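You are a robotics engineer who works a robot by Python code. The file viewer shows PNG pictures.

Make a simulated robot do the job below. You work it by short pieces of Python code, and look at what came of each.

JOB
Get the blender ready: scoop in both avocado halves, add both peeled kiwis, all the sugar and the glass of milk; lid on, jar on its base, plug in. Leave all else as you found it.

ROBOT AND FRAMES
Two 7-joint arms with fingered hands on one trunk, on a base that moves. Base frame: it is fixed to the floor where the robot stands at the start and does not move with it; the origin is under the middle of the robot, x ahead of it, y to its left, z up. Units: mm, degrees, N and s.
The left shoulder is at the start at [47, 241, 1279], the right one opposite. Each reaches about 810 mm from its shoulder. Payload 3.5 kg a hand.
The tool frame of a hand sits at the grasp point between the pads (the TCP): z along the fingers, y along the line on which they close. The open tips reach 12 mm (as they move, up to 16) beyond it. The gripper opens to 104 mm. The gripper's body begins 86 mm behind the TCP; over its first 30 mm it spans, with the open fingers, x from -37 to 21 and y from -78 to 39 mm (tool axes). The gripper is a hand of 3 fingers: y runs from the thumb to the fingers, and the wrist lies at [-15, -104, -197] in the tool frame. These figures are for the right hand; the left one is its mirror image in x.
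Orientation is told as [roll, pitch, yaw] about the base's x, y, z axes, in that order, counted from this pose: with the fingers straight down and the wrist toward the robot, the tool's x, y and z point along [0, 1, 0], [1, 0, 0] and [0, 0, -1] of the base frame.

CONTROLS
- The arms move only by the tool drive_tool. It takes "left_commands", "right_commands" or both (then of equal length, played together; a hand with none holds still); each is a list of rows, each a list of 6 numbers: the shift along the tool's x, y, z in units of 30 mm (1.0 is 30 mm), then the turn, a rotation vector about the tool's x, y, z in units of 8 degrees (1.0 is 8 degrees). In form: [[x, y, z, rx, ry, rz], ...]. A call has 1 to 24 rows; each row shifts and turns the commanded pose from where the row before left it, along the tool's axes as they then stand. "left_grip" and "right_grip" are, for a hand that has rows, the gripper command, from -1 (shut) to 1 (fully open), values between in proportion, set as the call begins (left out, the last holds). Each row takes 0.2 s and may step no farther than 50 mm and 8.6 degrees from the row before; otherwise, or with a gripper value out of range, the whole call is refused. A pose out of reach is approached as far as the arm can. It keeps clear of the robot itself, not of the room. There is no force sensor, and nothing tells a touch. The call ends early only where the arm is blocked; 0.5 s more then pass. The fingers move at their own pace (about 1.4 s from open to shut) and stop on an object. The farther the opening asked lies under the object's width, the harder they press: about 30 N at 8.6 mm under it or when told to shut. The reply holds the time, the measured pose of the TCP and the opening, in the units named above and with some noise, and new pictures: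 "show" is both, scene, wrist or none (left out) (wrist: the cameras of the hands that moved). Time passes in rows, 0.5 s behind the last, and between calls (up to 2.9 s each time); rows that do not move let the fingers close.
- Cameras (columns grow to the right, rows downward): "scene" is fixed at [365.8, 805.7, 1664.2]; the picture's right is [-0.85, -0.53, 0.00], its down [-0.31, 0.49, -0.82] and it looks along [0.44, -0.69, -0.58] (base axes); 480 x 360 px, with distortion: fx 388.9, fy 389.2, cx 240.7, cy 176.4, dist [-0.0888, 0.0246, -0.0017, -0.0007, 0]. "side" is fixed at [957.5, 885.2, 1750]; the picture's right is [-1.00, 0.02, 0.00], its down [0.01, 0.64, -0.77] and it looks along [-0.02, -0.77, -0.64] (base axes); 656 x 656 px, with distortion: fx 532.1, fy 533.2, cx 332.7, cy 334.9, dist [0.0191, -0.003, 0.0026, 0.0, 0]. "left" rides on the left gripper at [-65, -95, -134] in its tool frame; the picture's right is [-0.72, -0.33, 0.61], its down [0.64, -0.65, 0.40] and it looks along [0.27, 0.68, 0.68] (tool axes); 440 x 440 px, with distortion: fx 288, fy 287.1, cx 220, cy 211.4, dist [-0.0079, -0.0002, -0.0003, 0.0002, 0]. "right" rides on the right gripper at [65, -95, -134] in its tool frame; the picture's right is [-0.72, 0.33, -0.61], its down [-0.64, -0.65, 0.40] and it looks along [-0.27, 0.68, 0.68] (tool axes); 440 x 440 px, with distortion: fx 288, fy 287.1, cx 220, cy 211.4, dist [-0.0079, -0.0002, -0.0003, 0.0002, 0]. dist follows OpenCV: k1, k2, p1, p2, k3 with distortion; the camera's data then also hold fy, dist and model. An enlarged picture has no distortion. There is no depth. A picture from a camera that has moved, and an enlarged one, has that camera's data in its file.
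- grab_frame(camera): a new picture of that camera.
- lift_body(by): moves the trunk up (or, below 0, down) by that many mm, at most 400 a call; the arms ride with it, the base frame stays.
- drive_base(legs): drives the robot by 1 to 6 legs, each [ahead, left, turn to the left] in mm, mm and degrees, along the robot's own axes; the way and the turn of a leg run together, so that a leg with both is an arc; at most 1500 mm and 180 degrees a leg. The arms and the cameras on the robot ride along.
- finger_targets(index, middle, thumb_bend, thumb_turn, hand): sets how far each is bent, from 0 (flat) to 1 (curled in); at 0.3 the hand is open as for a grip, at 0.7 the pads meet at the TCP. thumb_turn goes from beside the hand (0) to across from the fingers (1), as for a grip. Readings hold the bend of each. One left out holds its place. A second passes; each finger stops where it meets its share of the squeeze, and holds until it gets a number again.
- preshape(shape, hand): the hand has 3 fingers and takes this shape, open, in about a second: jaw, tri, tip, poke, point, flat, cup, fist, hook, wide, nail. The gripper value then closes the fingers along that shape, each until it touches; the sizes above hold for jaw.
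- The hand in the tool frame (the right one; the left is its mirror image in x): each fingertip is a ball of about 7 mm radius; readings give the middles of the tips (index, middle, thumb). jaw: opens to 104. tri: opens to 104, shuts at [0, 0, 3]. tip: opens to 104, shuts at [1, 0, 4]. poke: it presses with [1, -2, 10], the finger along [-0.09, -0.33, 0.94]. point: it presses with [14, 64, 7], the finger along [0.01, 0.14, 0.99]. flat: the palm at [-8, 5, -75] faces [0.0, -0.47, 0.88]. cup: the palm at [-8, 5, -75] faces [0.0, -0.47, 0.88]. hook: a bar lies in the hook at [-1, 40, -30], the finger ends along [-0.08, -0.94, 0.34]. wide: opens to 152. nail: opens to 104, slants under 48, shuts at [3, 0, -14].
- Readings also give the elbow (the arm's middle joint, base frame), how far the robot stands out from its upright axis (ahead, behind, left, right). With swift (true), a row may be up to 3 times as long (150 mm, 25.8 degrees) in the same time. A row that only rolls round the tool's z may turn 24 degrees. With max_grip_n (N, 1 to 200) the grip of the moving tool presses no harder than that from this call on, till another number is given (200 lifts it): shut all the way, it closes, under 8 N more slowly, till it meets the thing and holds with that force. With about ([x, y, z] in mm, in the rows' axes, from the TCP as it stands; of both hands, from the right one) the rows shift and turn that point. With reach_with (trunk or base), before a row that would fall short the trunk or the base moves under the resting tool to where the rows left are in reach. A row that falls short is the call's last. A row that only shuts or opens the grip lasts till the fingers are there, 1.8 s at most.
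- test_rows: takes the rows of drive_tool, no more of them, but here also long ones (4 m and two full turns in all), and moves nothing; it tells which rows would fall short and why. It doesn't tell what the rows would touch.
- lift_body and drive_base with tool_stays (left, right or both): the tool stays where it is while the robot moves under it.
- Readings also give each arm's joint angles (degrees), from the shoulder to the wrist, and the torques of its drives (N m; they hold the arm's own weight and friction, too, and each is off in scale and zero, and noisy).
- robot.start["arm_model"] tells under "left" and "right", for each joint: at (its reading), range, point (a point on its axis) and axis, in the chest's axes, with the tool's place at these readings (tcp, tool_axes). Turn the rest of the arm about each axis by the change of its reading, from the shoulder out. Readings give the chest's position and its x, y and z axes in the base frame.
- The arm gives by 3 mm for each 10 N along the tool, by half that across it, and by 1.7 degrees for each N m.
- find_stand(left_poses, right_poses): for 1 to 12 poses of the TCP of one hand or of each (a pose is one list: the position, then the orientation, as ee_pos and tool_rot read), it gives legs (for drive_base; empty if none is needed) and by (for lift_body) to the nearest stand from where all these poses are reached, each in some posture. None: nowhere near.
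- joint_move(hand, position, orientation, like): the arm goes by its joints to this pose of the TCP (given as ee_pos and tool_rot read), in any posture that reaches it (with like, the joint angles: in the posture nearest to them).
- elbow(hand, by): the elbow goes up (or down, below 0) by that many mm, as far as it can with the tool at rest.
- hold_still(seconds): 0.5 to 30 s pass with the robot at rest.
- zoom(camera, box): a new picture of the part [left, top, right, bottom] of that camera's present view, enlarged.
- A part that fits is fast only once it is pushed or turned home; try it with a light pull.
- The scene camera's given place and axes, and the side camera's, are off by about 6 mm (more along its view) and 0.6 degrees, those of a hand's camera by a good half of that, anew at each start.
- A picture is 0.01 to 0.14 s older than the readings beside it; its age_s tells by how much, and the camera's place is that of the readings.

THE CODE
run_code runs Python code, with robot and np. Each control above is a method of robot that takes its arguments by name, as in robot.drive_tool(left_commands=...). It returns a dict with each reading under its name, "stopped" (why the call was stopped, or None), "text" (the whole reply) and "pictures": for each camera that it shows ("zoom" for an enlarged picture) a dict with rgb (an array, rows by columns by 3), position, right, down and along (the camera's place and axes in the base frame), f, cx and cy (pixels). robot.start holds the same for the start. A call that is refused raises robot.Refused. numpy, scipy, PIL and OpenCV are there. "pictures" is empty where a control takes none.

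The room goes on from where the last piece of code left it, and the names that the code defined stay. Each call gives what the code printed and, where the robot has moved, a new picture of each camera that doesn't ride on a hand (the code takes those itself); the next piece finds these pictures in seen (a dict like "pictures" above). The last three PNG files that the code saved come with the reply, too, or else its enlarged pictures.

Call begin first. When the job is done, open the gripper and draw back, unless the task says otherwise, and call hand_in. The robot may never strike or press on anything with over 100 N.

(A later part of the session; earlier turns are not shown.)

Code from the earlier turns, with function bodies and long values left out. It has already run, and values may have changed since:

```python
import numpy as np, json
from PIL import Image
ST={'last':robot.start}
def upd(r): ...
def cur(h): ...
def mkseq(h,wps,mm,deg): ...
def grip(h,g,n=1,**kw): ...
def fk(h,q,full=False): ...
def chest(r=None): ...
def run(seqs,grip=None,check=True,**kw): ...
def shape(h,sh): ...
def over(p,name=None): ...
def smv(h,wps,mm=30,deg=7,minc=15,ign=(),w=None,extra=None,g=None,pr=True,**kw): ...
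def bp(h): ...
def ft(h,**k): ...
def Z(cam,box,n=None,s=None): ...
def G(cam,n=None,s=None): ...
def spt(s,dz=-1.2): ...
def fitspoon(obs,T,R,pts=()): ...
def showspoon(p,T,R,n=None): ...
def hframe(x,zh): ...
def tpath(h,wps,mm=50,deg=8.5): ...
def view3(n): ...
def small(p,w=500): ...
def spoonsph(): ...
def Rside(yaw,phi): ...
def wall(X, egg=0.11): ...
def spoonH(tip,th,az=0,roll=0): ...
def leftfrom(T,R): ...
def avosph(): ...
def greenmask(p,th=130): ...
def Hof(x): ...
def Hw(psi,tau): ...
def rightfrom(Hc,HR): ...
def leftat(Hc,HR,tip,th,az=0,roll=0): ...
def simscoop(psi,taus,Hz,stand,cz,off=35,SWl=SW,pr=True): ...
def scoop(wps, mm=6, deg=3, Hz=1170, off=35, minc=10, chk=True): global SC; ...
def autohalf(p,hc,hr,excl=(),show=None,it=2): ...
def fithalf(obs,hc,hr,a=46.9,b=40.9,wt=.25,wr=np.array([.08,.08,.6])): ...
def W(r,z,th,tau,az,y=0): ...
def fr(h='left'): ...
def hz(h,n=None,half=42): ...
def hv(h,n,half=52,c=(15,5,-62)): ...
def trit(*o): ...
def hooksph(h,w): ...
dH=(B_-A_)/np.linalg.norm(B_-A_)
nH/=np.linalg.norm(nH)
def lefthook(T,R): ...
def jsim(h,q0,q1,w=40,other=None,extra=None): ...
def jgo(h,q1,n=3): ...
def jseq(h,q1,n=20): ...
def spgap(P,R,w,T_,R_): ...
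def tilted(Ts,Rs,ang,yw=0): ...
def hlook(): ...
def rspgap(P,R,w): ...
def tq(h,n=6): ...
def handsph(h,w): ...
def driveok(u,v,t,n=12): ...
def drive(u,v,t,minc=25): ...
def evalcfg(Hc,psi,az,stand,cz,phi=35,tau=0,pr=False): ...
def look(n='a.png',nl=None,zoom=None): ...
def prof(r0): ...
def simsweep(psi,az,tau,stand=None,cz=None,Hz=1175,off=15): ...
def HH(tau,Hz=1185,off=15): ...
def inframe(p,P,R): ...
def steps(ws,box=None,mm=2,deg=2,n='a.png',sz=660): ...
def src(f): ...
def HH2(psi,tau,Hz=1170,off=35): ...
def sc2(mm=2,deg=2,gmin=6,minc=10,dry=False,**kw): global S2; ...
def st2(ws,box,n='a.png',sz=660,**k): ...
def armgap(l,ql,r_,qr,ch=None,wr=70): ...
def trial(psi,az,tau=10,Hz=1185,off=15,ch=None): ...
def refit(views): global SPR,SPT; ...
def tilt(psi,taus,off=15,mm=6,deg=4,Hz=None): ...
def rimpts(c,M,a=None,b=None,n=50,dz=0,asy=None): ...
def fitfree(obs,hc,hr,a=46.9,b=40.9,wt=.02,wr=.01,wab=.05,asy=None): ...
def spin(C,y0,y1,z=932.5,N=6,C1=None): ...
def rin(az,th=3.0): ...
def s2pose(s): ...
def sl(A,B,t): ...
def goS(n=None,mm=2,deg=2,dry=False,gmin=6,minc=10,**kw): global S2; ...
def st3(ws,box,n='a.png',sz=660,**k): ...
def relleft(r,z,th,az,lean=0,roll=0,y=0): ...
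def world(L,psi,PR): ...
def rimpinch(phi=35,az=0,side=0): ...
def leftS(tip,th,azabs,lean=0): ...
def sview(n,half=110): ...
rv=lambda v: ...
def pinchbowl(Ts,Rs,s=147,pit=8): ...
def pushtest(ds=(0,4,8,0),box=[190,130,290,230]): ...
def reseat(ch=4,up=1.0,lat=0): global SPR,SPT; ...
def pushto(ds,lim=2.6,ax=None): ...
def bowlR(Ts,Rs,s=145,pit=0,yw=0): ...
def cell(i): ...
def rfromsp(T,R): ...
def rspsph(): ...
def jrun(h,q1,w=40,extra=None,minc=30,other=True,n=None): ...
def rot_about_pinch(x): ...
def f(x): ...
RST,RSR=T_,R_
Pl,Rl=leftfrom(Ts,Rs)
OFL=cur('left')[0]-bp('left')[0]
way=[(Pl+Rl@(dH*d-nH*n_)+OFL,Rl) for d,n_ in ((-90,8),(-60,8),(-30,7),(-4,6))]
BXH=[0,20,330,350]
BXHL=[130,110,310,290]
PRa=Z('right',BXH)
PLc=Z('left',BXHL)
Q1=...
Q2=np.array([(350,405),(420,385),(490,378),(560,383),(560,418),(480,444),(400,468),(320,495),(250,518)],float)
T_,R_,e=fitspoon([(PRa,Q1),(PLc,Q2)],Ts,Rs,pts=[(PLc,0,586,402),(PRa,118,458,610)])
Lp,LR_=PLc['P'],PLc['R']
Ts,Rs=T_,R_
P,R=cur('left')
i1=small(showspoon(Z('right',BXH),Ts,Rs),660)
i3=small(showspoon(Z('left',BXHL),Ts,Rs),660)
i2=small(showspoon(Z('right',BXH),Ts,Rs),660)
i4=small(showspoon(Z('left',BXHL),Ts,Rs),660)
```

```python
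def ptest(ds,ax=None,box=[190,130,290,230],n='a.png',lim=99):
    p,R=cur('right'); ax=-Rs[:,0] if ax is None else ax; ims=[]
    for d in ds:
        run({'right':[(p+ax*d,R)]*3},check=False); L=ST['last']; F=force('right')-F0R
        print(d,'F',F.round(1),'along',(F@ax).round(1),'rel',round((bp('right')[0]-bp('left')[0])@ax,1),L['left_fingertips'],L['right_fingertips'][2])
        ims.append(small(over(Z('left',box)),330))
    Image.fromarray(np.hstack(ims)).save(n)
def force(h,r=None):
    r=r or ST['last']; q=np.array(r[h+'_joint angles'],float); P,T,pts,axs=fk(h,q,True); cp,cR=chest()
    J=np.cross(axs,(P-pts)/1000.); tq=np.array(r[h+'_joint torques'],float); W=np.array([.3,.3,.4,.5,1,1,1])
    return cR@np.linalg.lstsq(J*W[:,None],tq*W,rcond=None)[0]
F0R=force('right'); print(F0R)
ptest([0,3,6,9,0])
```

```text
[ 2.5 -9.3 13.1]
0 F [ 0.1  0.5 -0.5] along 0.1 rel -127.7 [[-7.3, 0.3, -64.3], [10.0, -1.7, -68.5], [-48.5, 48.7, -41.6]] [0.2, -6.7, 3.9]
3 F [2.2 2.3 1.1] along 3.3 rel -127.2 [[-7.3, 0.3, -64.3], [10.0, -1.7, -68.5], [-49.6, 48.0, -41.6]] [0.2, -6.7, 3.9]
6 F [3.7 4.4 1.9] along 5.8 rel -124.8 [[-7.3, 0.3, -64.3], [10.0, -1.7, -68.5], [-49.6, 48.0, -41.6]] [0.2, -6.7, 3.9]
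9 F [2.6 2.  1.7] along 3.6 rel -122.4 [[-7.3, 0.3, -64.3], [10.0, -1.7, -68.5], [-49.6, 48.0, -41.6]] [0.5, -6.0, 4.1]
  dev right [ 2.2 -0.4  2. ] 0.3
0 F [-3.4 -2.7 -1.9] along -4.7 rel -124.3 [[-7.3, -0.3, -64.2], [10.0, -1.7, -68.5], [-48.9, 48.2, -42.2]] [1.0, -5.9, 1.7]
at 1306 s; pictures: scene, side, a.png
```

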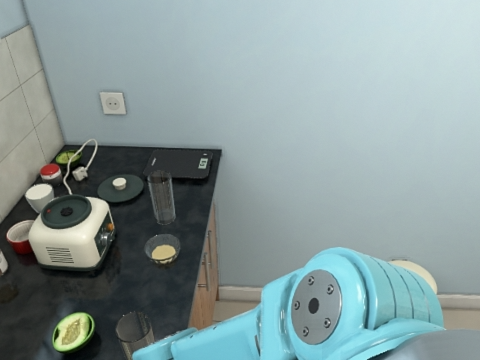

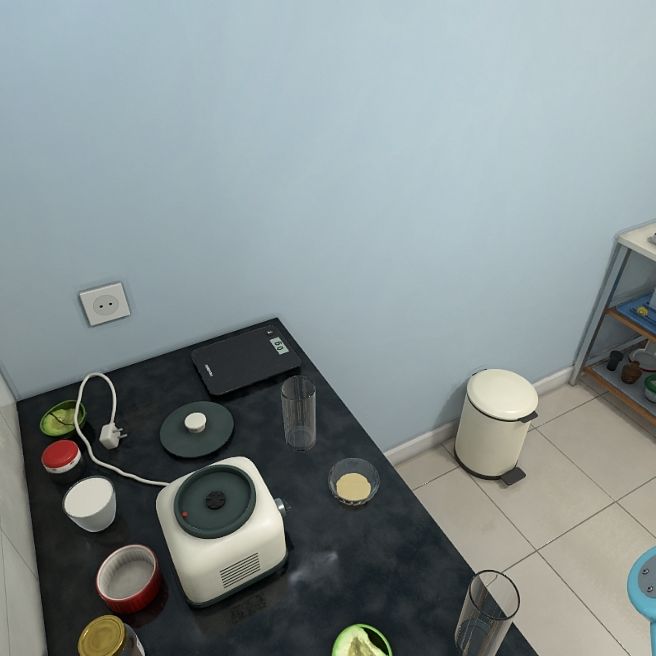

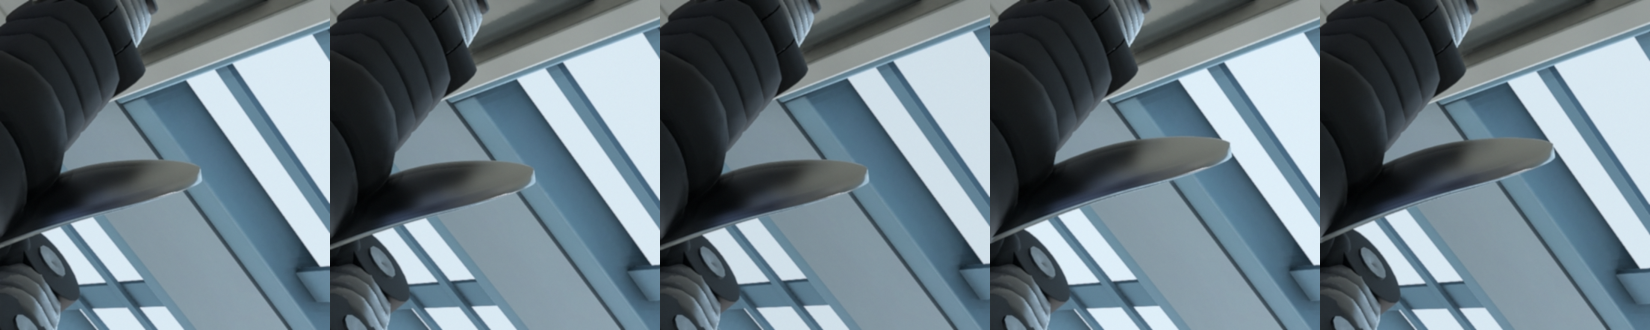

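```python
grip('left',-0.7,6); 
P,R=cur('left'); dS=Rs@(spt(60)-spt(30)); dS/=np.linalg.norm(dS)
run({'left':mkseq('left',[(P-dS*17,R)],3,3)}); 
i1=small(showspoon(Z('right',BXH),Ts,Rs),660); i3=small(showspoon(Z('left',BXHL),Ts,Rs),660)
grip('left',-1,12); upd(robot.hold_still(seconds=2)); fr('left'); fr('right')
PRa=Z('right',BXH); PLc=Z('left',BXHL)
i2=small(showspoon(PRa,Ts,Rs),660); i4=small(showspoon(PLc,Ts,Rs),660)
Image.fromarray(np.vstack([np.hstack([i1,i2]),np.hstack([i3,i4])])).save('b.png')
print('tail in left',PLc['R'].T@(Ts-PLc['P']))
F0R=force('right'); ptest([0,2,4,0,-2,-4,0],box=BXHL)
```

```text
0.0 [[-8.0, 0.5, -62.4], [9.4, -1.9, -68.1], [-50.5, 49.6, -42.0]] [1.0, 1.0, 0.74, 0.12]
0.0 [[6.4, 6.0, 4.1], [-10.7, 3.4, 4.6], [0.6, -6.3, 3.2]] [0.7, 0.71, 0.71, 1.0]
tail in left [-31.6  -7.3 -56.5]
0 F [ 0.  -0.2  0.1] along -0.1 rel -144.1 [[-8.0, 0.5, -62.4], [9.4, -1.9, -68.1], [-50.5, 49.6, -42.0]] [0.6, -6.3, 3.2]
2 F [1.4 1.8 0.7] along 2.3 rel -142.9 [[-8.0, 0.5, -62.4], [9.4, -1.9, -68.1], [-50.5, 49.6, -42.0]] [0.6, -6.3, 3.2]
4 F [2.2 2.2 0.9] along 3.1 rel -141.9 [[-7.4, 0.5, -64.0], [9.4, -1.9, -68.1], [-50.5, 49.6, -42.0]] [0.6, -6.3, 3.2]
0 F [-0.9 -0.3 -1.6] along -1.6 rel -143.8 [[-7.4, 0.5, -64.0], [9.4, -1.9, -68.1], [-50.5, 49.6, -42.0]] [0.6, -6.3, 3.2]
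-2 F [-2.7 -2.2 -2.9] along -4.4 rel -144.0 [[-6.9, -0.1, -63.8], [9.4, -1.9, -68.1], [-50.5, 49.6, -42.0]] [0.6, -6.3, 3.2]
-4 F [-3.2 -3.6 -2.6] along -5.4 rel -144.7 [[-6.9, -0.1, -63.8], [9.4, -1.9, -68.1], [-50.5, 49.6, -42.0]] [1.3, -5.8, 2.8]
0 F [-0.2  0.9 -1.5] along -0.3 rel -144.5 [[-7.3, 0.4, -63.5], [9.4, -1.9, -68.1], [-50.5, 49.6, -42.0]] [1.3, -5.8, 2.8]
at 1320 s; pictures: scene, side, b.png
```

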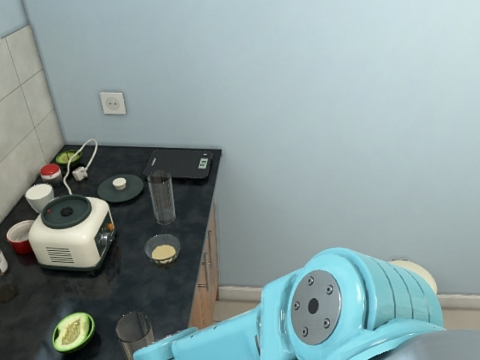

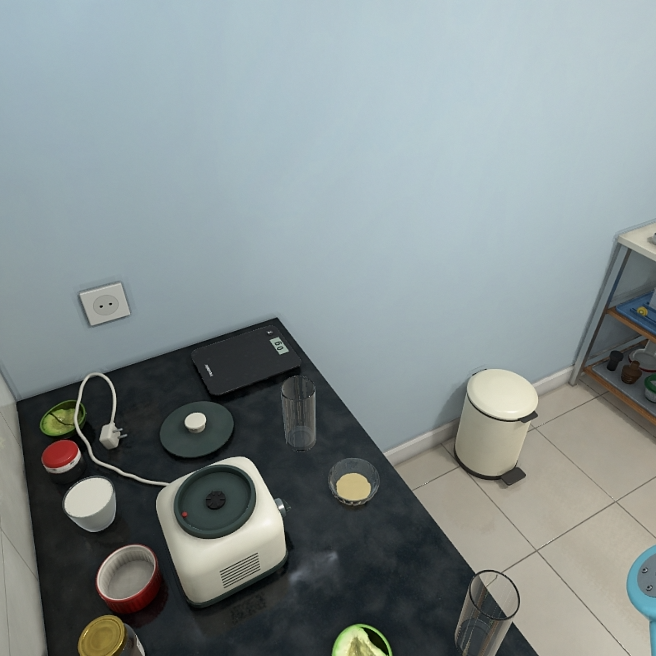

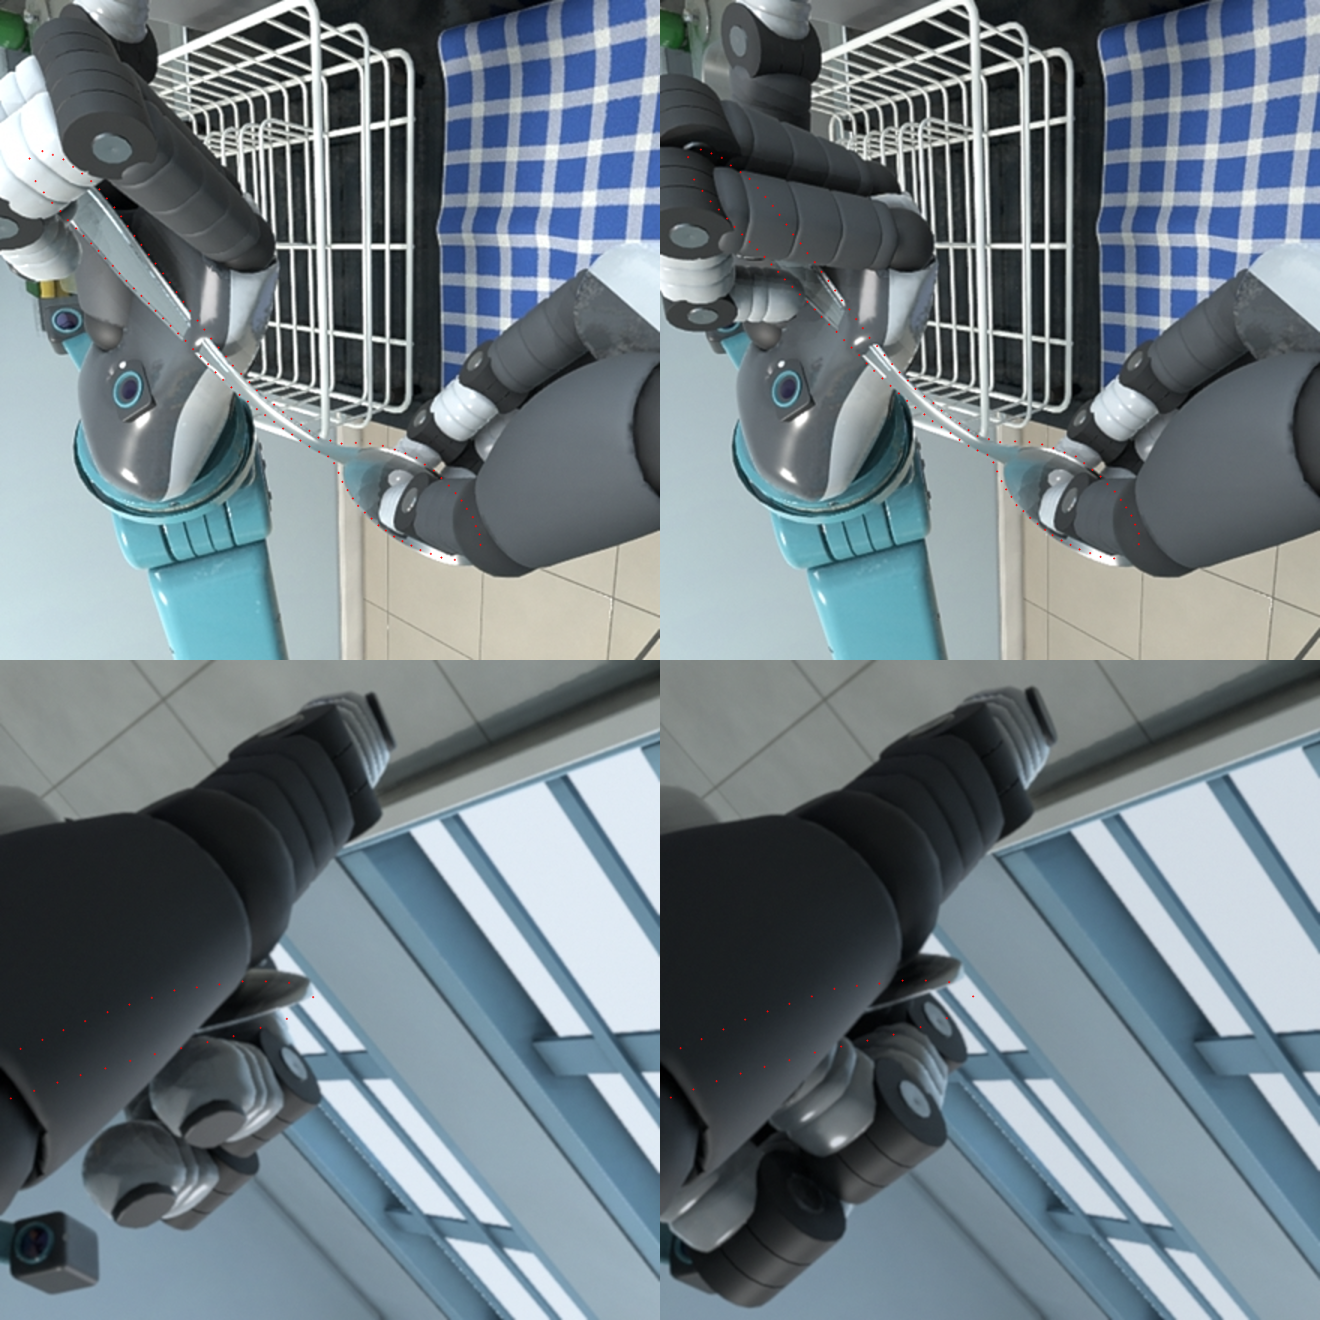

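```python
ims=[]
for k in (dict(thumb_bend=0.35,thumb_turn=0.45),dict(thumb_bend=0.7,thumb_turn=0.45),dict(thumb_bend=1.0,thumb_turn=0.45)):
    ft('left',index=1.0,middle=1.0,**k); upd(robot.hold_still(seconds=1.5)); fr('left'); print((force('right')-F0R).round(1))
    ims.append(np.vstack([small(showspoon(Z('left',[100,80,400,380]),Ts,Rs),550),small(showspoon(Z('right',[0,0,330,330]),Ts,Rs),550)]))
Image.fromarray(np.hstack(ims)).save('a.png')
```

```text
{'index': 1.0, 'middle': 1.0, 'thumb_bend': 0.35, 'thumb_turn': 0.45} [[-4.6, -4.9, -57.3], [9.9, -7.6, -58.1], [-90.4, -15.7, -37.9]] [1.0, 1.0, 0.33, 0.23]
82.2 [[-4.6, -4.9, -57.3], [9.9, -7.6, -58.1], [-96.2, -37.5, -47.4]] [1.0, 1.0, 0.34, 0.25]
[-1.   0.1 -1.3]
{'index': 1.0, 'middle': 1.0, 'thumb_bend': 0.7, 'thumb_turn': 0.45} [[-4.6, -4.9, -57.3], [9.9, -7.6, -58.1], [-64.5, -7.5, -16.4]] [1.0, 1.0, 0.77, 0.49]
56.5 [[-4.6, -4.9, -57.3], [9.9, -7.6, -58.1], [-64.0, -4.4, -15.9]] [1.0, 1.0, 0.78, 0.49]
[-0.5 -0.8 -0.7]
{'index': 1.0, 'middle': 1.0, 'thumb_bend': 1.0, 'thumb_turn': 0.45} [[-4.6, -4.9, -57.3], [9.9, -7.6, -58.1], [-29.6, 32.8, -34.2]] [1.0, 1.0, 1.0, 0.44]
37.4 [[-4.6, -4.9, -57.3], [9.9, -7.6, -58.1], [-29.7, 37.0, -39.7]] [1.0, 1.0, 1.0, 0.18]
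[-0.6 -0.3 -1.1]
at 1328 s; pictures: scene, side, a.png
```

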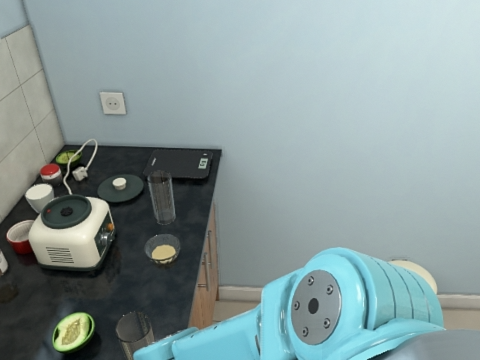

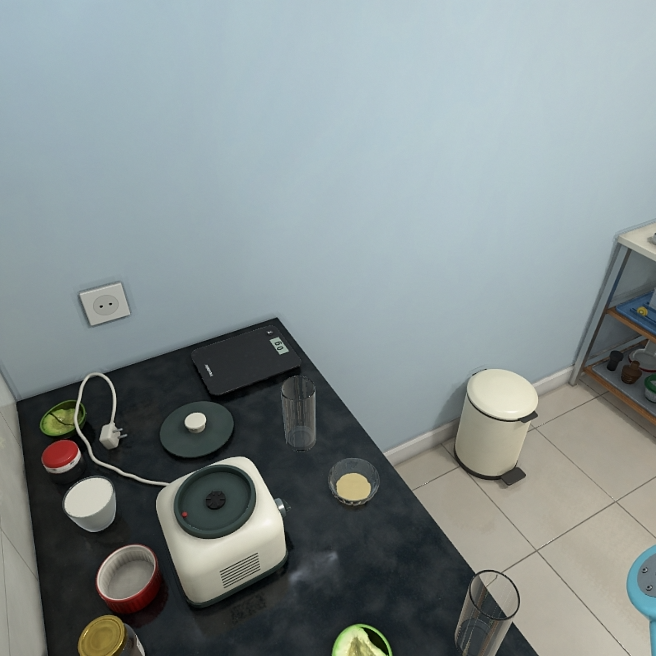

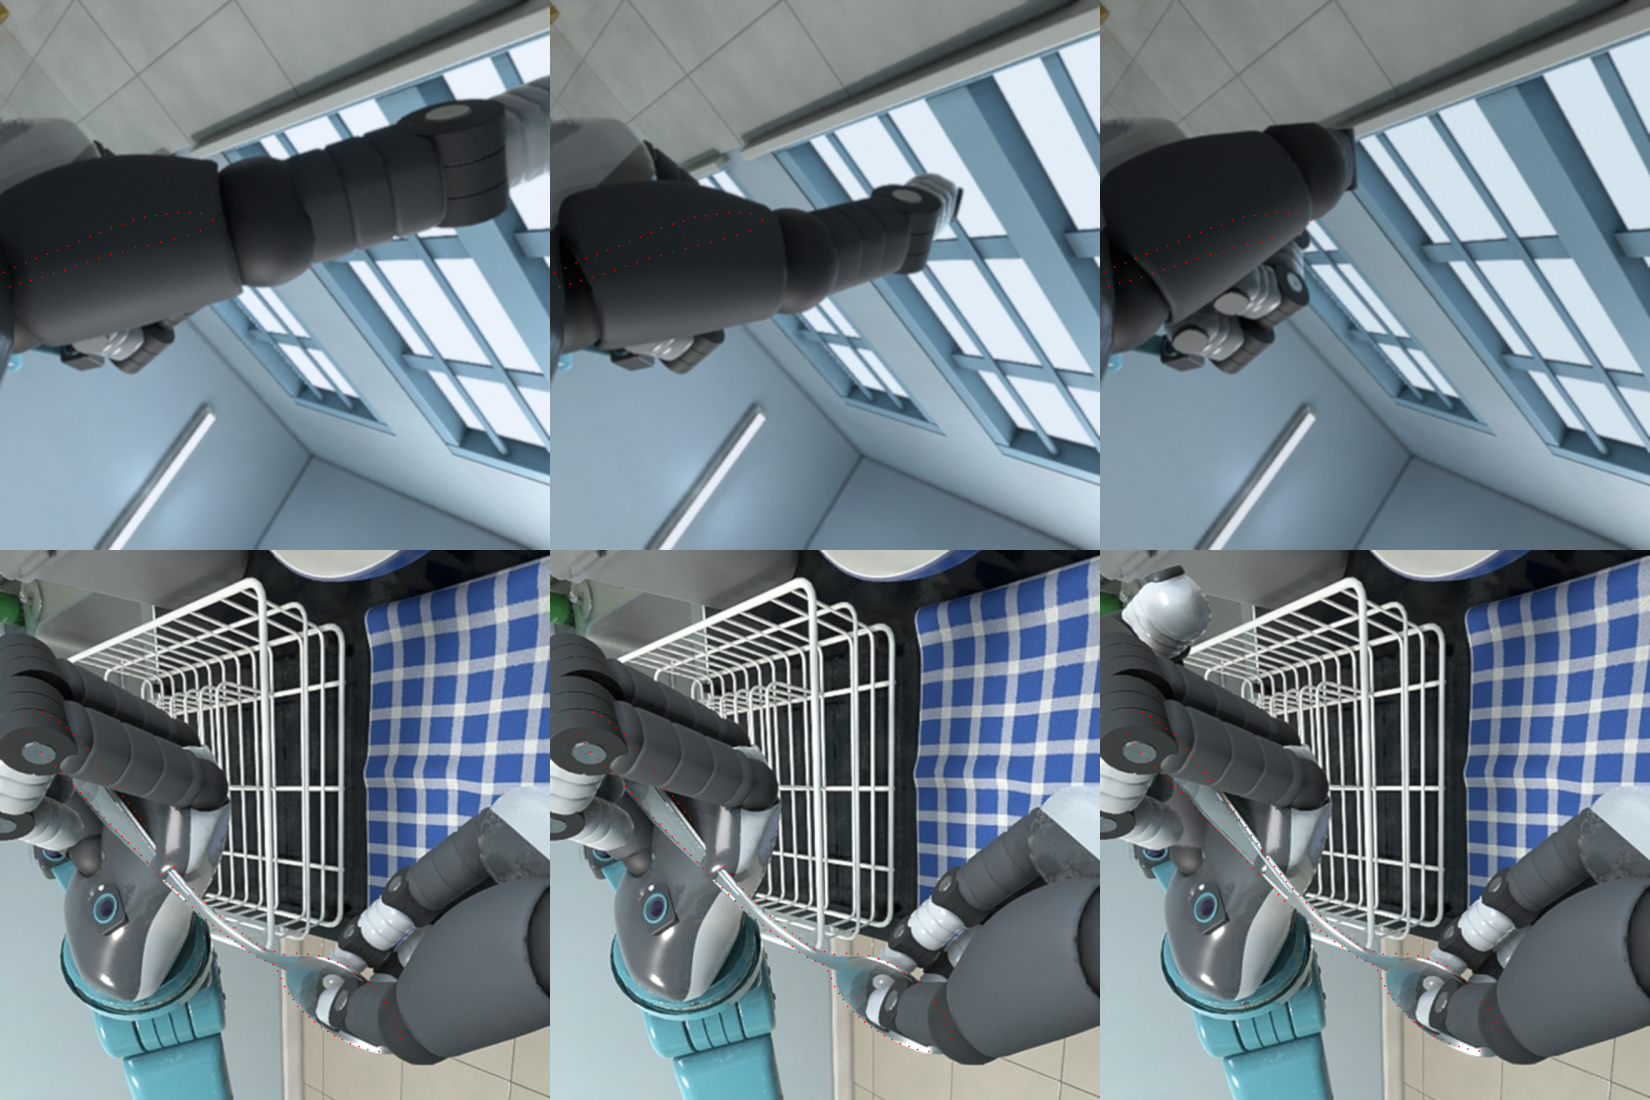

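```python
ft('left',thumb_bend=0.6,thumb_turn=0.1)
shape('left','hook'); grip('left',-0.7,6); grip('left',-1,12); upd(robot.hold_still(seconds=2.5)); fr('left')
ims=[np.vstack([small(showspoon(Z('left',[100,80,400,380]),Ts,Rs),440),small(showspoon(Z('right',[0,0,330,330]),Ts,Rs),440)])]
for k in (dict(thumb_bend=0.35,thumb_turn=0.45),dict(thumb_bend=0.7,thumb_turn=0.45),dict(thumb_bend=1.0,thumb_turn=0.45)):
    ft('left',**k); upd(robot.hold_still(seconds=1.5)); fr('left'); print((force('right')-F0R).round(1))
    ims.append(np.vstack([small(showspoon(Z('left',[100,80,400,380]),Ts,Rs),440),small(showspoon(Z('right',[0,0,330,330]),Ts,Rs),440)]))
Image.fromarray(np.hstack(ims)).save('b.png')
ptest([0,-2,-4,0],box=BXHL)
```

```text
{'thumb_bend': 0.6, 'thumb_turn': 0.1} [[-4.6, -4.9, -57.3], [9.9, -7.6, -58.1], [-87.4, 7.8, -52.2]] [1.0, 1.0, 0.39, 0.11]
0.3 [[-8.0, -0.5, -63.8], [10.5, -2.2, -68.0], [-49.9, 48.4, -41.3]] [1.0, 1.0, 0.76, 0.13]
{'thumb_bend': 0.35, 'thumb_turn': 0.45} [[-7.8, -2.0, -66.1], [10.1, -3.2, -71.8], [-92.1, -25.9, -39.9]] [1.0, 1.0, 0.34, 0.23]
76.5 [[-7.8, -2.0, -66.1], [10.1, -3.2, -71.8], [-92.0, -24.2, -37.0]] [1.0, 1.0, 0.33, 0.28]
[ 0.  -0.1 -1.4]
{'thumb_bend': 0.7, 'thumb_turn': 0.45} [[-7.8, -2.0, -66.1], [10.1, -3.2, -71.8], [-65.4, -6.8, -15.5]] [1.0, 1.0, 0.77, 0.49]
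59.1 [[-7.8, -2.0, -66.1], [10.1, -3.2, -71.8], [-63.8, -2.0, -16.8]] [1.0, 1.0, 0.78, 0.5]
[ 0.   0.6 -1.7]
{'thumb_bend': 1.0, 'thumb_turn': 0.45} [[-7.8, -2.0, -66.1], [10.1, -3.2, -71.8], [-28.5, 34.1, -34.7]] [1.0, 1.0, 1.0, 0.63]
36.3 [[-7.2, -1.3, -65.9], [10.1, -3.2, -71.8], [-27.2, 34.5, -35.4]] [1.0, 1.0, 1.0, 0.75]
[ 0.  -0.4 -0.9]
0 F [-0.1  0.4 -1.3] along -0.5 rel -144.5 [[-7.2, -1.3, -65.9], [10.1, -3.2, -71.8], [-27.2, 34.5, -35.4]] [0.3, -6.8, 2.3]
-2 F [-1.5 -1.2 -2.4] along -2.8 rel -144.9 [[-7.2, -1.3, -65.9], [10.1, -3.2, -71.8], [-27.2, 34.5, -35.4]] [0.3, -6.8, 2.3]
-4 F [-2.8 -2.4 -3.8] along -5.1 rel -145.8 [[-7.2, -1.3, -65.9], [10.1, -3.2, -71.8], [-27.2, 34.5, -35.4]] [1.5, -6.6, 3.5]
0 F [ 0.2  1.  -1.9] along -0.2 rel -143.0 [[-7.2, -1.3, -65.9], [10.1, -3.2, -71.8], [-27.2, 34.5, -35.4]] [0.3, -6.7, 3.3]
at 1349 s; pictures: scene, side, b.png, a.png
```

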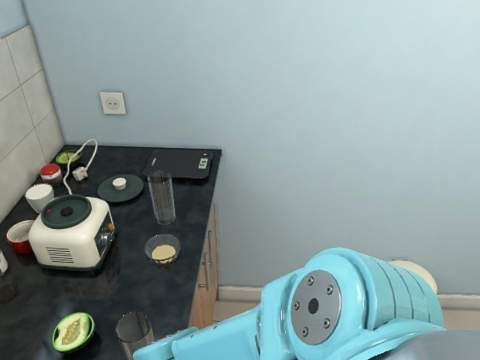

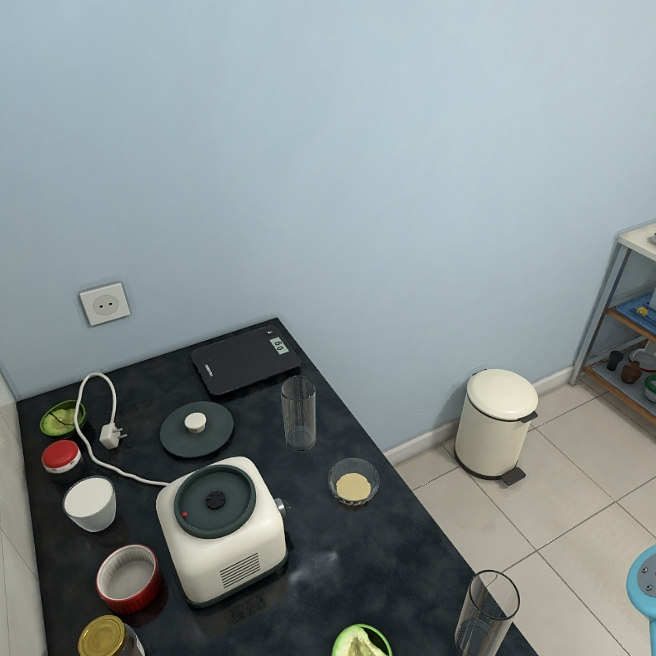

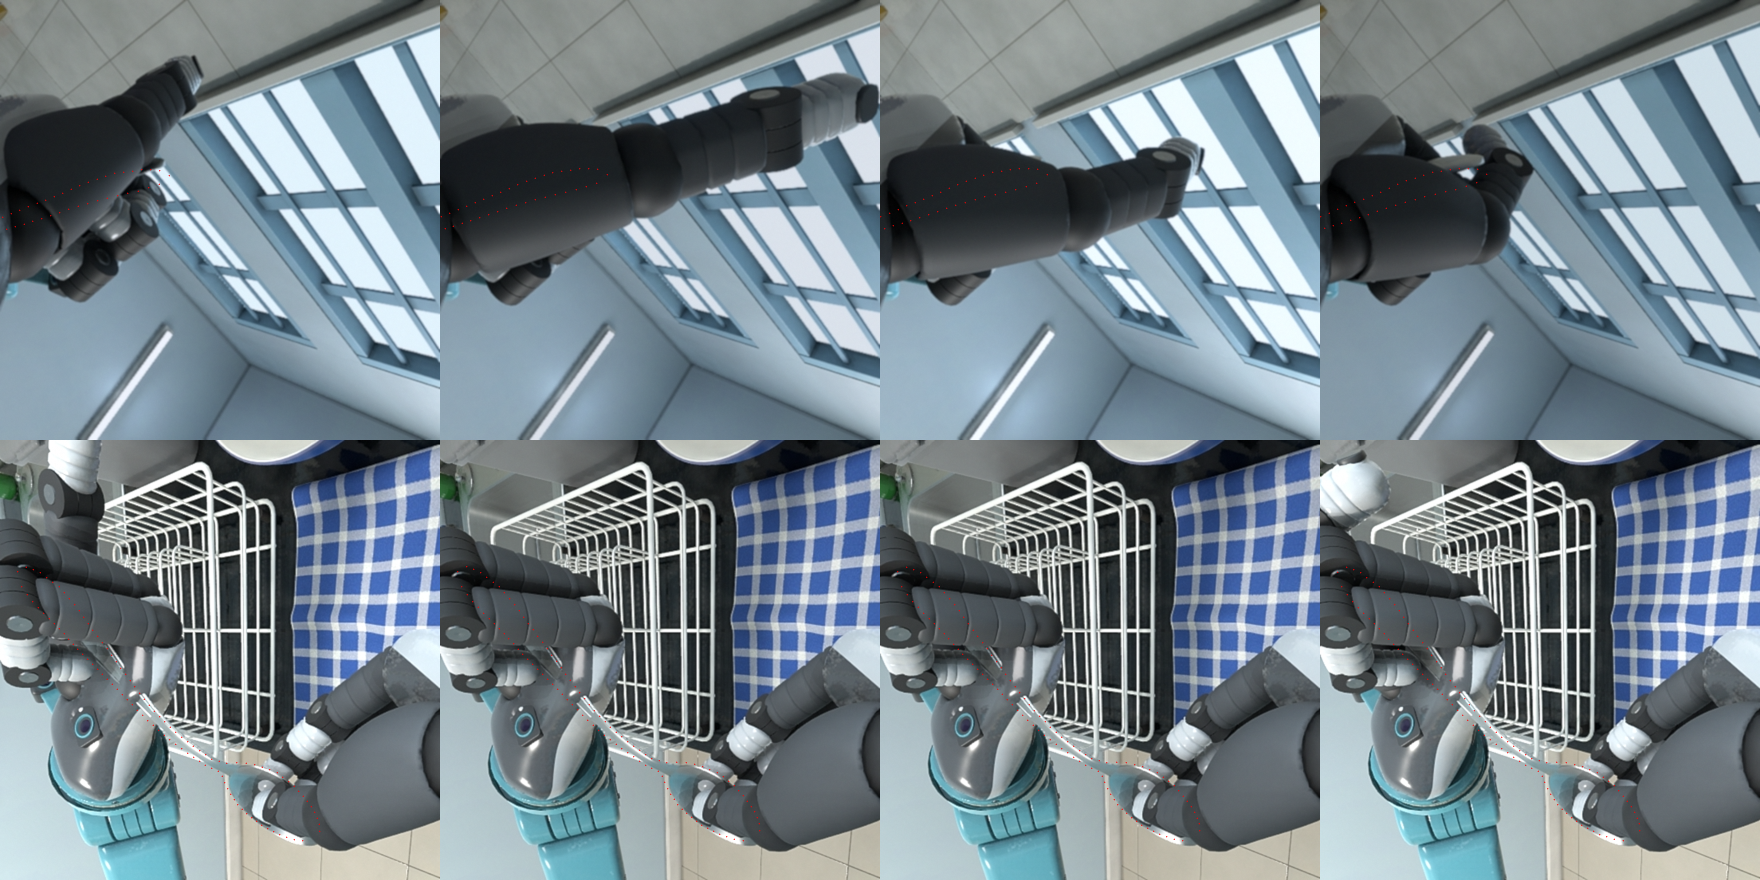

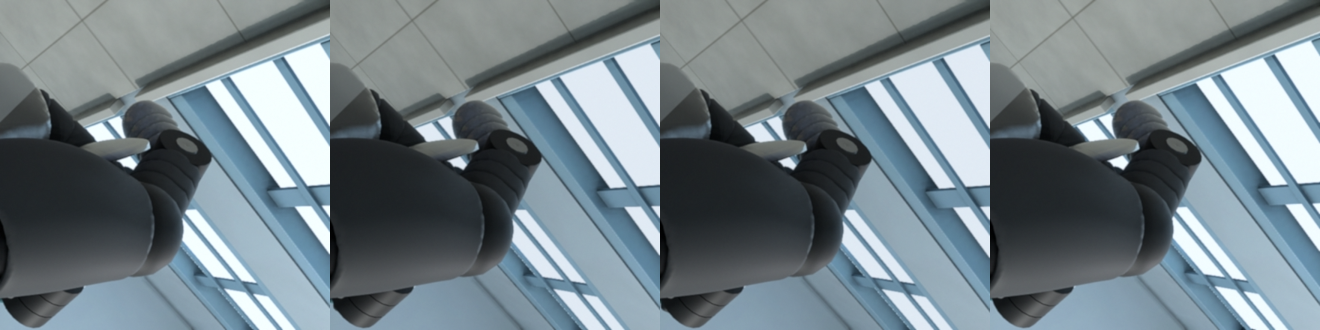

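```python
grip('right',-1,2,max_grip_n=15); F0R=force('right')
ptest([0,4,8,11,14],box=[160,140,260,240]); fr('left'); showspoon(Z('right',[0,0,330,330]),Ts,Rs,'b.png');
```

```text
0 F [ 0.5  0.4 -0.2] along 0.5 rel -142.8 [[-7.2, -1.3, -65.9], [10.1, -3.2, -71.8], [-27.2, 34.5, -35.4]] [0.0, -6.0, 3.2]
4 F [-0.4  0.7  0.3] along 0.2 rel -139.4 [[-7.2, -1.3, -65.9], [10.1, -3.2, -71.8], [-27.2, 34.5, -35.4]] [0.0, -6.0, 3.2]
8 F [ 0.2  1.9 -0.1] along 1.1 rel -135.6 [[-7.2, -1.3, -65.9], [10.1, -3.2, -71.8], [-27.2, 34.5, -35.4]] [0.0, -6.0, 3.2]
11 F [-0.2  1.3  0.7] along 0.9 rel -132.7 [[-7.2, -1.3, -65.9], [10.1, -3.2, -71.8], [-27.2, 34.5, -35.4]] [0.0, -6.0, 3.2]
14 F [-0.1 -0.5  1.2] along 0.2 rel -130.1 [[-7.2, -1.3, -65.9], [10.1, -3.2, -71.8], [-27.2, 34.5, -35.4]] [0.0, -6.0, 3.2]
36.2 [[-7.2, -1.3, -65.9], [10.1, -3.2, -71.8], [-27.2, 34.5, -35.4]] [1.0, 1.0, 1.0, 0.75]
at 1353 s; pictures: scene, side, a.png, b.png
```

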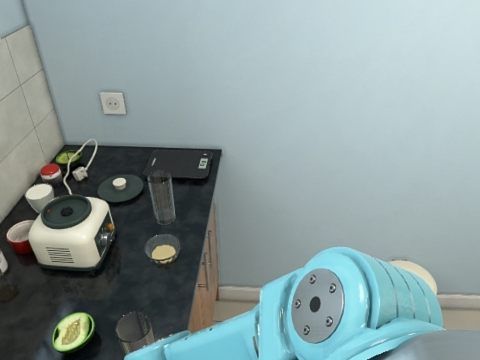

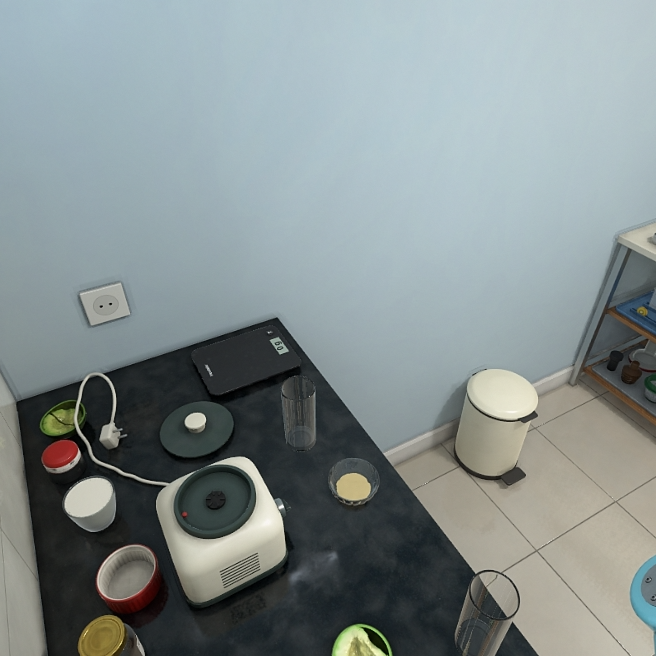

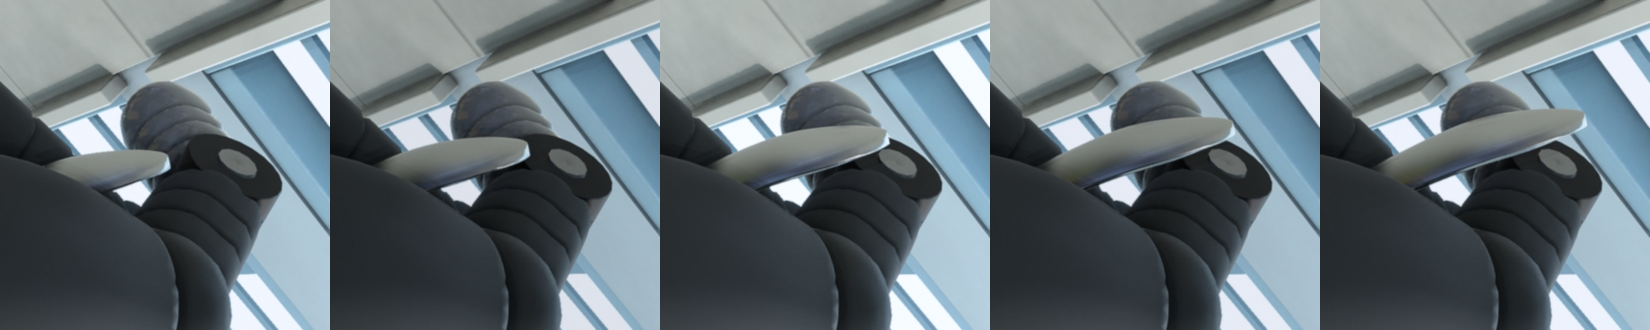

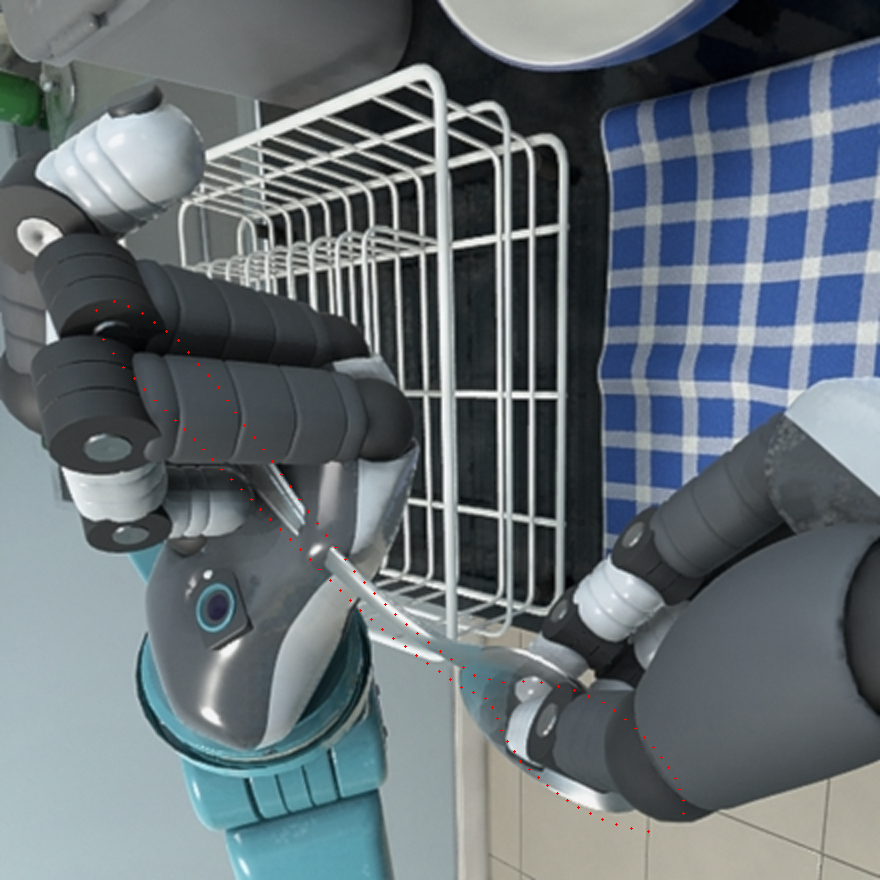

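```python
ft('left',thumb_bend=0.6); ft('left',thumb_bend=0.4,thumb_turn=0.1)
shape('left','hook'); grip('left',-0.7,6); fr('left')
a=G('right'); 
P,R=cur('left'); run({'left':mkseq('left',[(P+dS*2,R)],3,3)})
i0=np.vstack([small(over(Z('left',BXHL)),440),small(over(Z('right',[0,0,330,330])),440)])
grip('left',-1,12); upd(robot.hold_still(seconds=2.5)); fr('left')
i1=np.vstack([small(over(Z('left',BXHL)),440),small(over(Z('right',[0,0,330,330])),440)])
ft('left',thumb_bend=1.0,thumb_turn=0.3); upd(robot.hold_still(seconds=2)); fr('left')
i2=np.vstack([small(over(Z('left',BXHL)),440),small(over(Z('right',[0,0,330,330])),440)])
Image.fromarray(np.hstack([i0,i1,i2])).save('b.png')
F0R=force('right'); ptest([0,3,6,8,10,3],box=[190,130,290,230])
```

```text
{'thumb_bend': 0.6} [[-8.2, -2.0, -67.1], [10.1, -3.2, -71.8], [-62.1, -15.0, -16.0]] [1.0, 1.0, 0.38, 0.53]
{'thumb_bend': 0.4, 'thumb_turn': 0.1} [[-8.2, -2.0, -67.1], [10.1, -3.2, -71.8], [-96.6, -27.6, -51.7]] [1.0, 1.0, 0.33, 0.21]
6.0 [[-6.8, 3.5, -48.1], [9.8, 2.7, -45.4], [-49.4, 48.3, -42.9]] [0.92, 0.9, 0.78, 0.13]
0.0 [[-7.9, 0.1, -63.3], [10.4, -2.8, -68.0], [-48.7, 49.3, -42.0]] [1.0, 1.0, 0.78, 0.13]
{'thumb_bend': 1.0, 'thumb_turn': 0.3} [[-7.0, -1.0, -63.9], [9.7, -2.3, -68.7], [-46.9, 42.2, -39.3]] [1.0, 1.0, 0.9, 0.15]
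48.0 [[-7.0, -1.7, -64.3], [9.7, -2.3, -68.7], [-46.2, 41.9, -39.6]] [1.0, 1.0, 0.83, 0.15]
0 F [-0.3  0.7  0.1] along 0.2 rel -128.3 [[-7.0, -1.7, -64.3], [9.7, -2.3, -68.7], [-46.2, 41.9, -39.6]] [0.0, -6.0, 3.2]
3 F [1.8 3.3 1.7] along 3.8 rel -127.3 [[-7.0, -1.7, -64.3], [9.7, -2.3, -68.7], [-46.2, 41.9, -39.6]] [0.0, -6.0, 3.2]
6 F [1.6 2.3 1.4] along 3.0 rel -123.0 [[-6.4, -0.3, -64.5], [9.7, -2.3, -68.7], [-47.4, 42.5, -39.2]] [0.0, -6.0, 3.2]
8 F [0.4 2.2 1. ] along 2.0 rel -120.1 [[-8.1, -2.1, -64.5], [9.7, -2.3, -68.7], [-45.4, 39.4, -39.3]] [0.0, -6.0, 3.2]
10 F [1.2 2.6 1.3] along 2.9 rel -118.1 [[-8.1, -2.1, -64.5], [9.7, -2.3, -68.7], [-45.0, 36.9, -39.1]] [0.0, -6.0, 3.2]
3 F [-4.2 -3.2 -1.5] along -5.3 rel -120.5 [[-5.9, -1.1, -64.5], [9.7, -2.3, -68.7], [-45.0, 36.9, -39.1]] [0.5, -5.3, 3.0]
at 1372 s; pictures: scene, side, b.png, a.png
```

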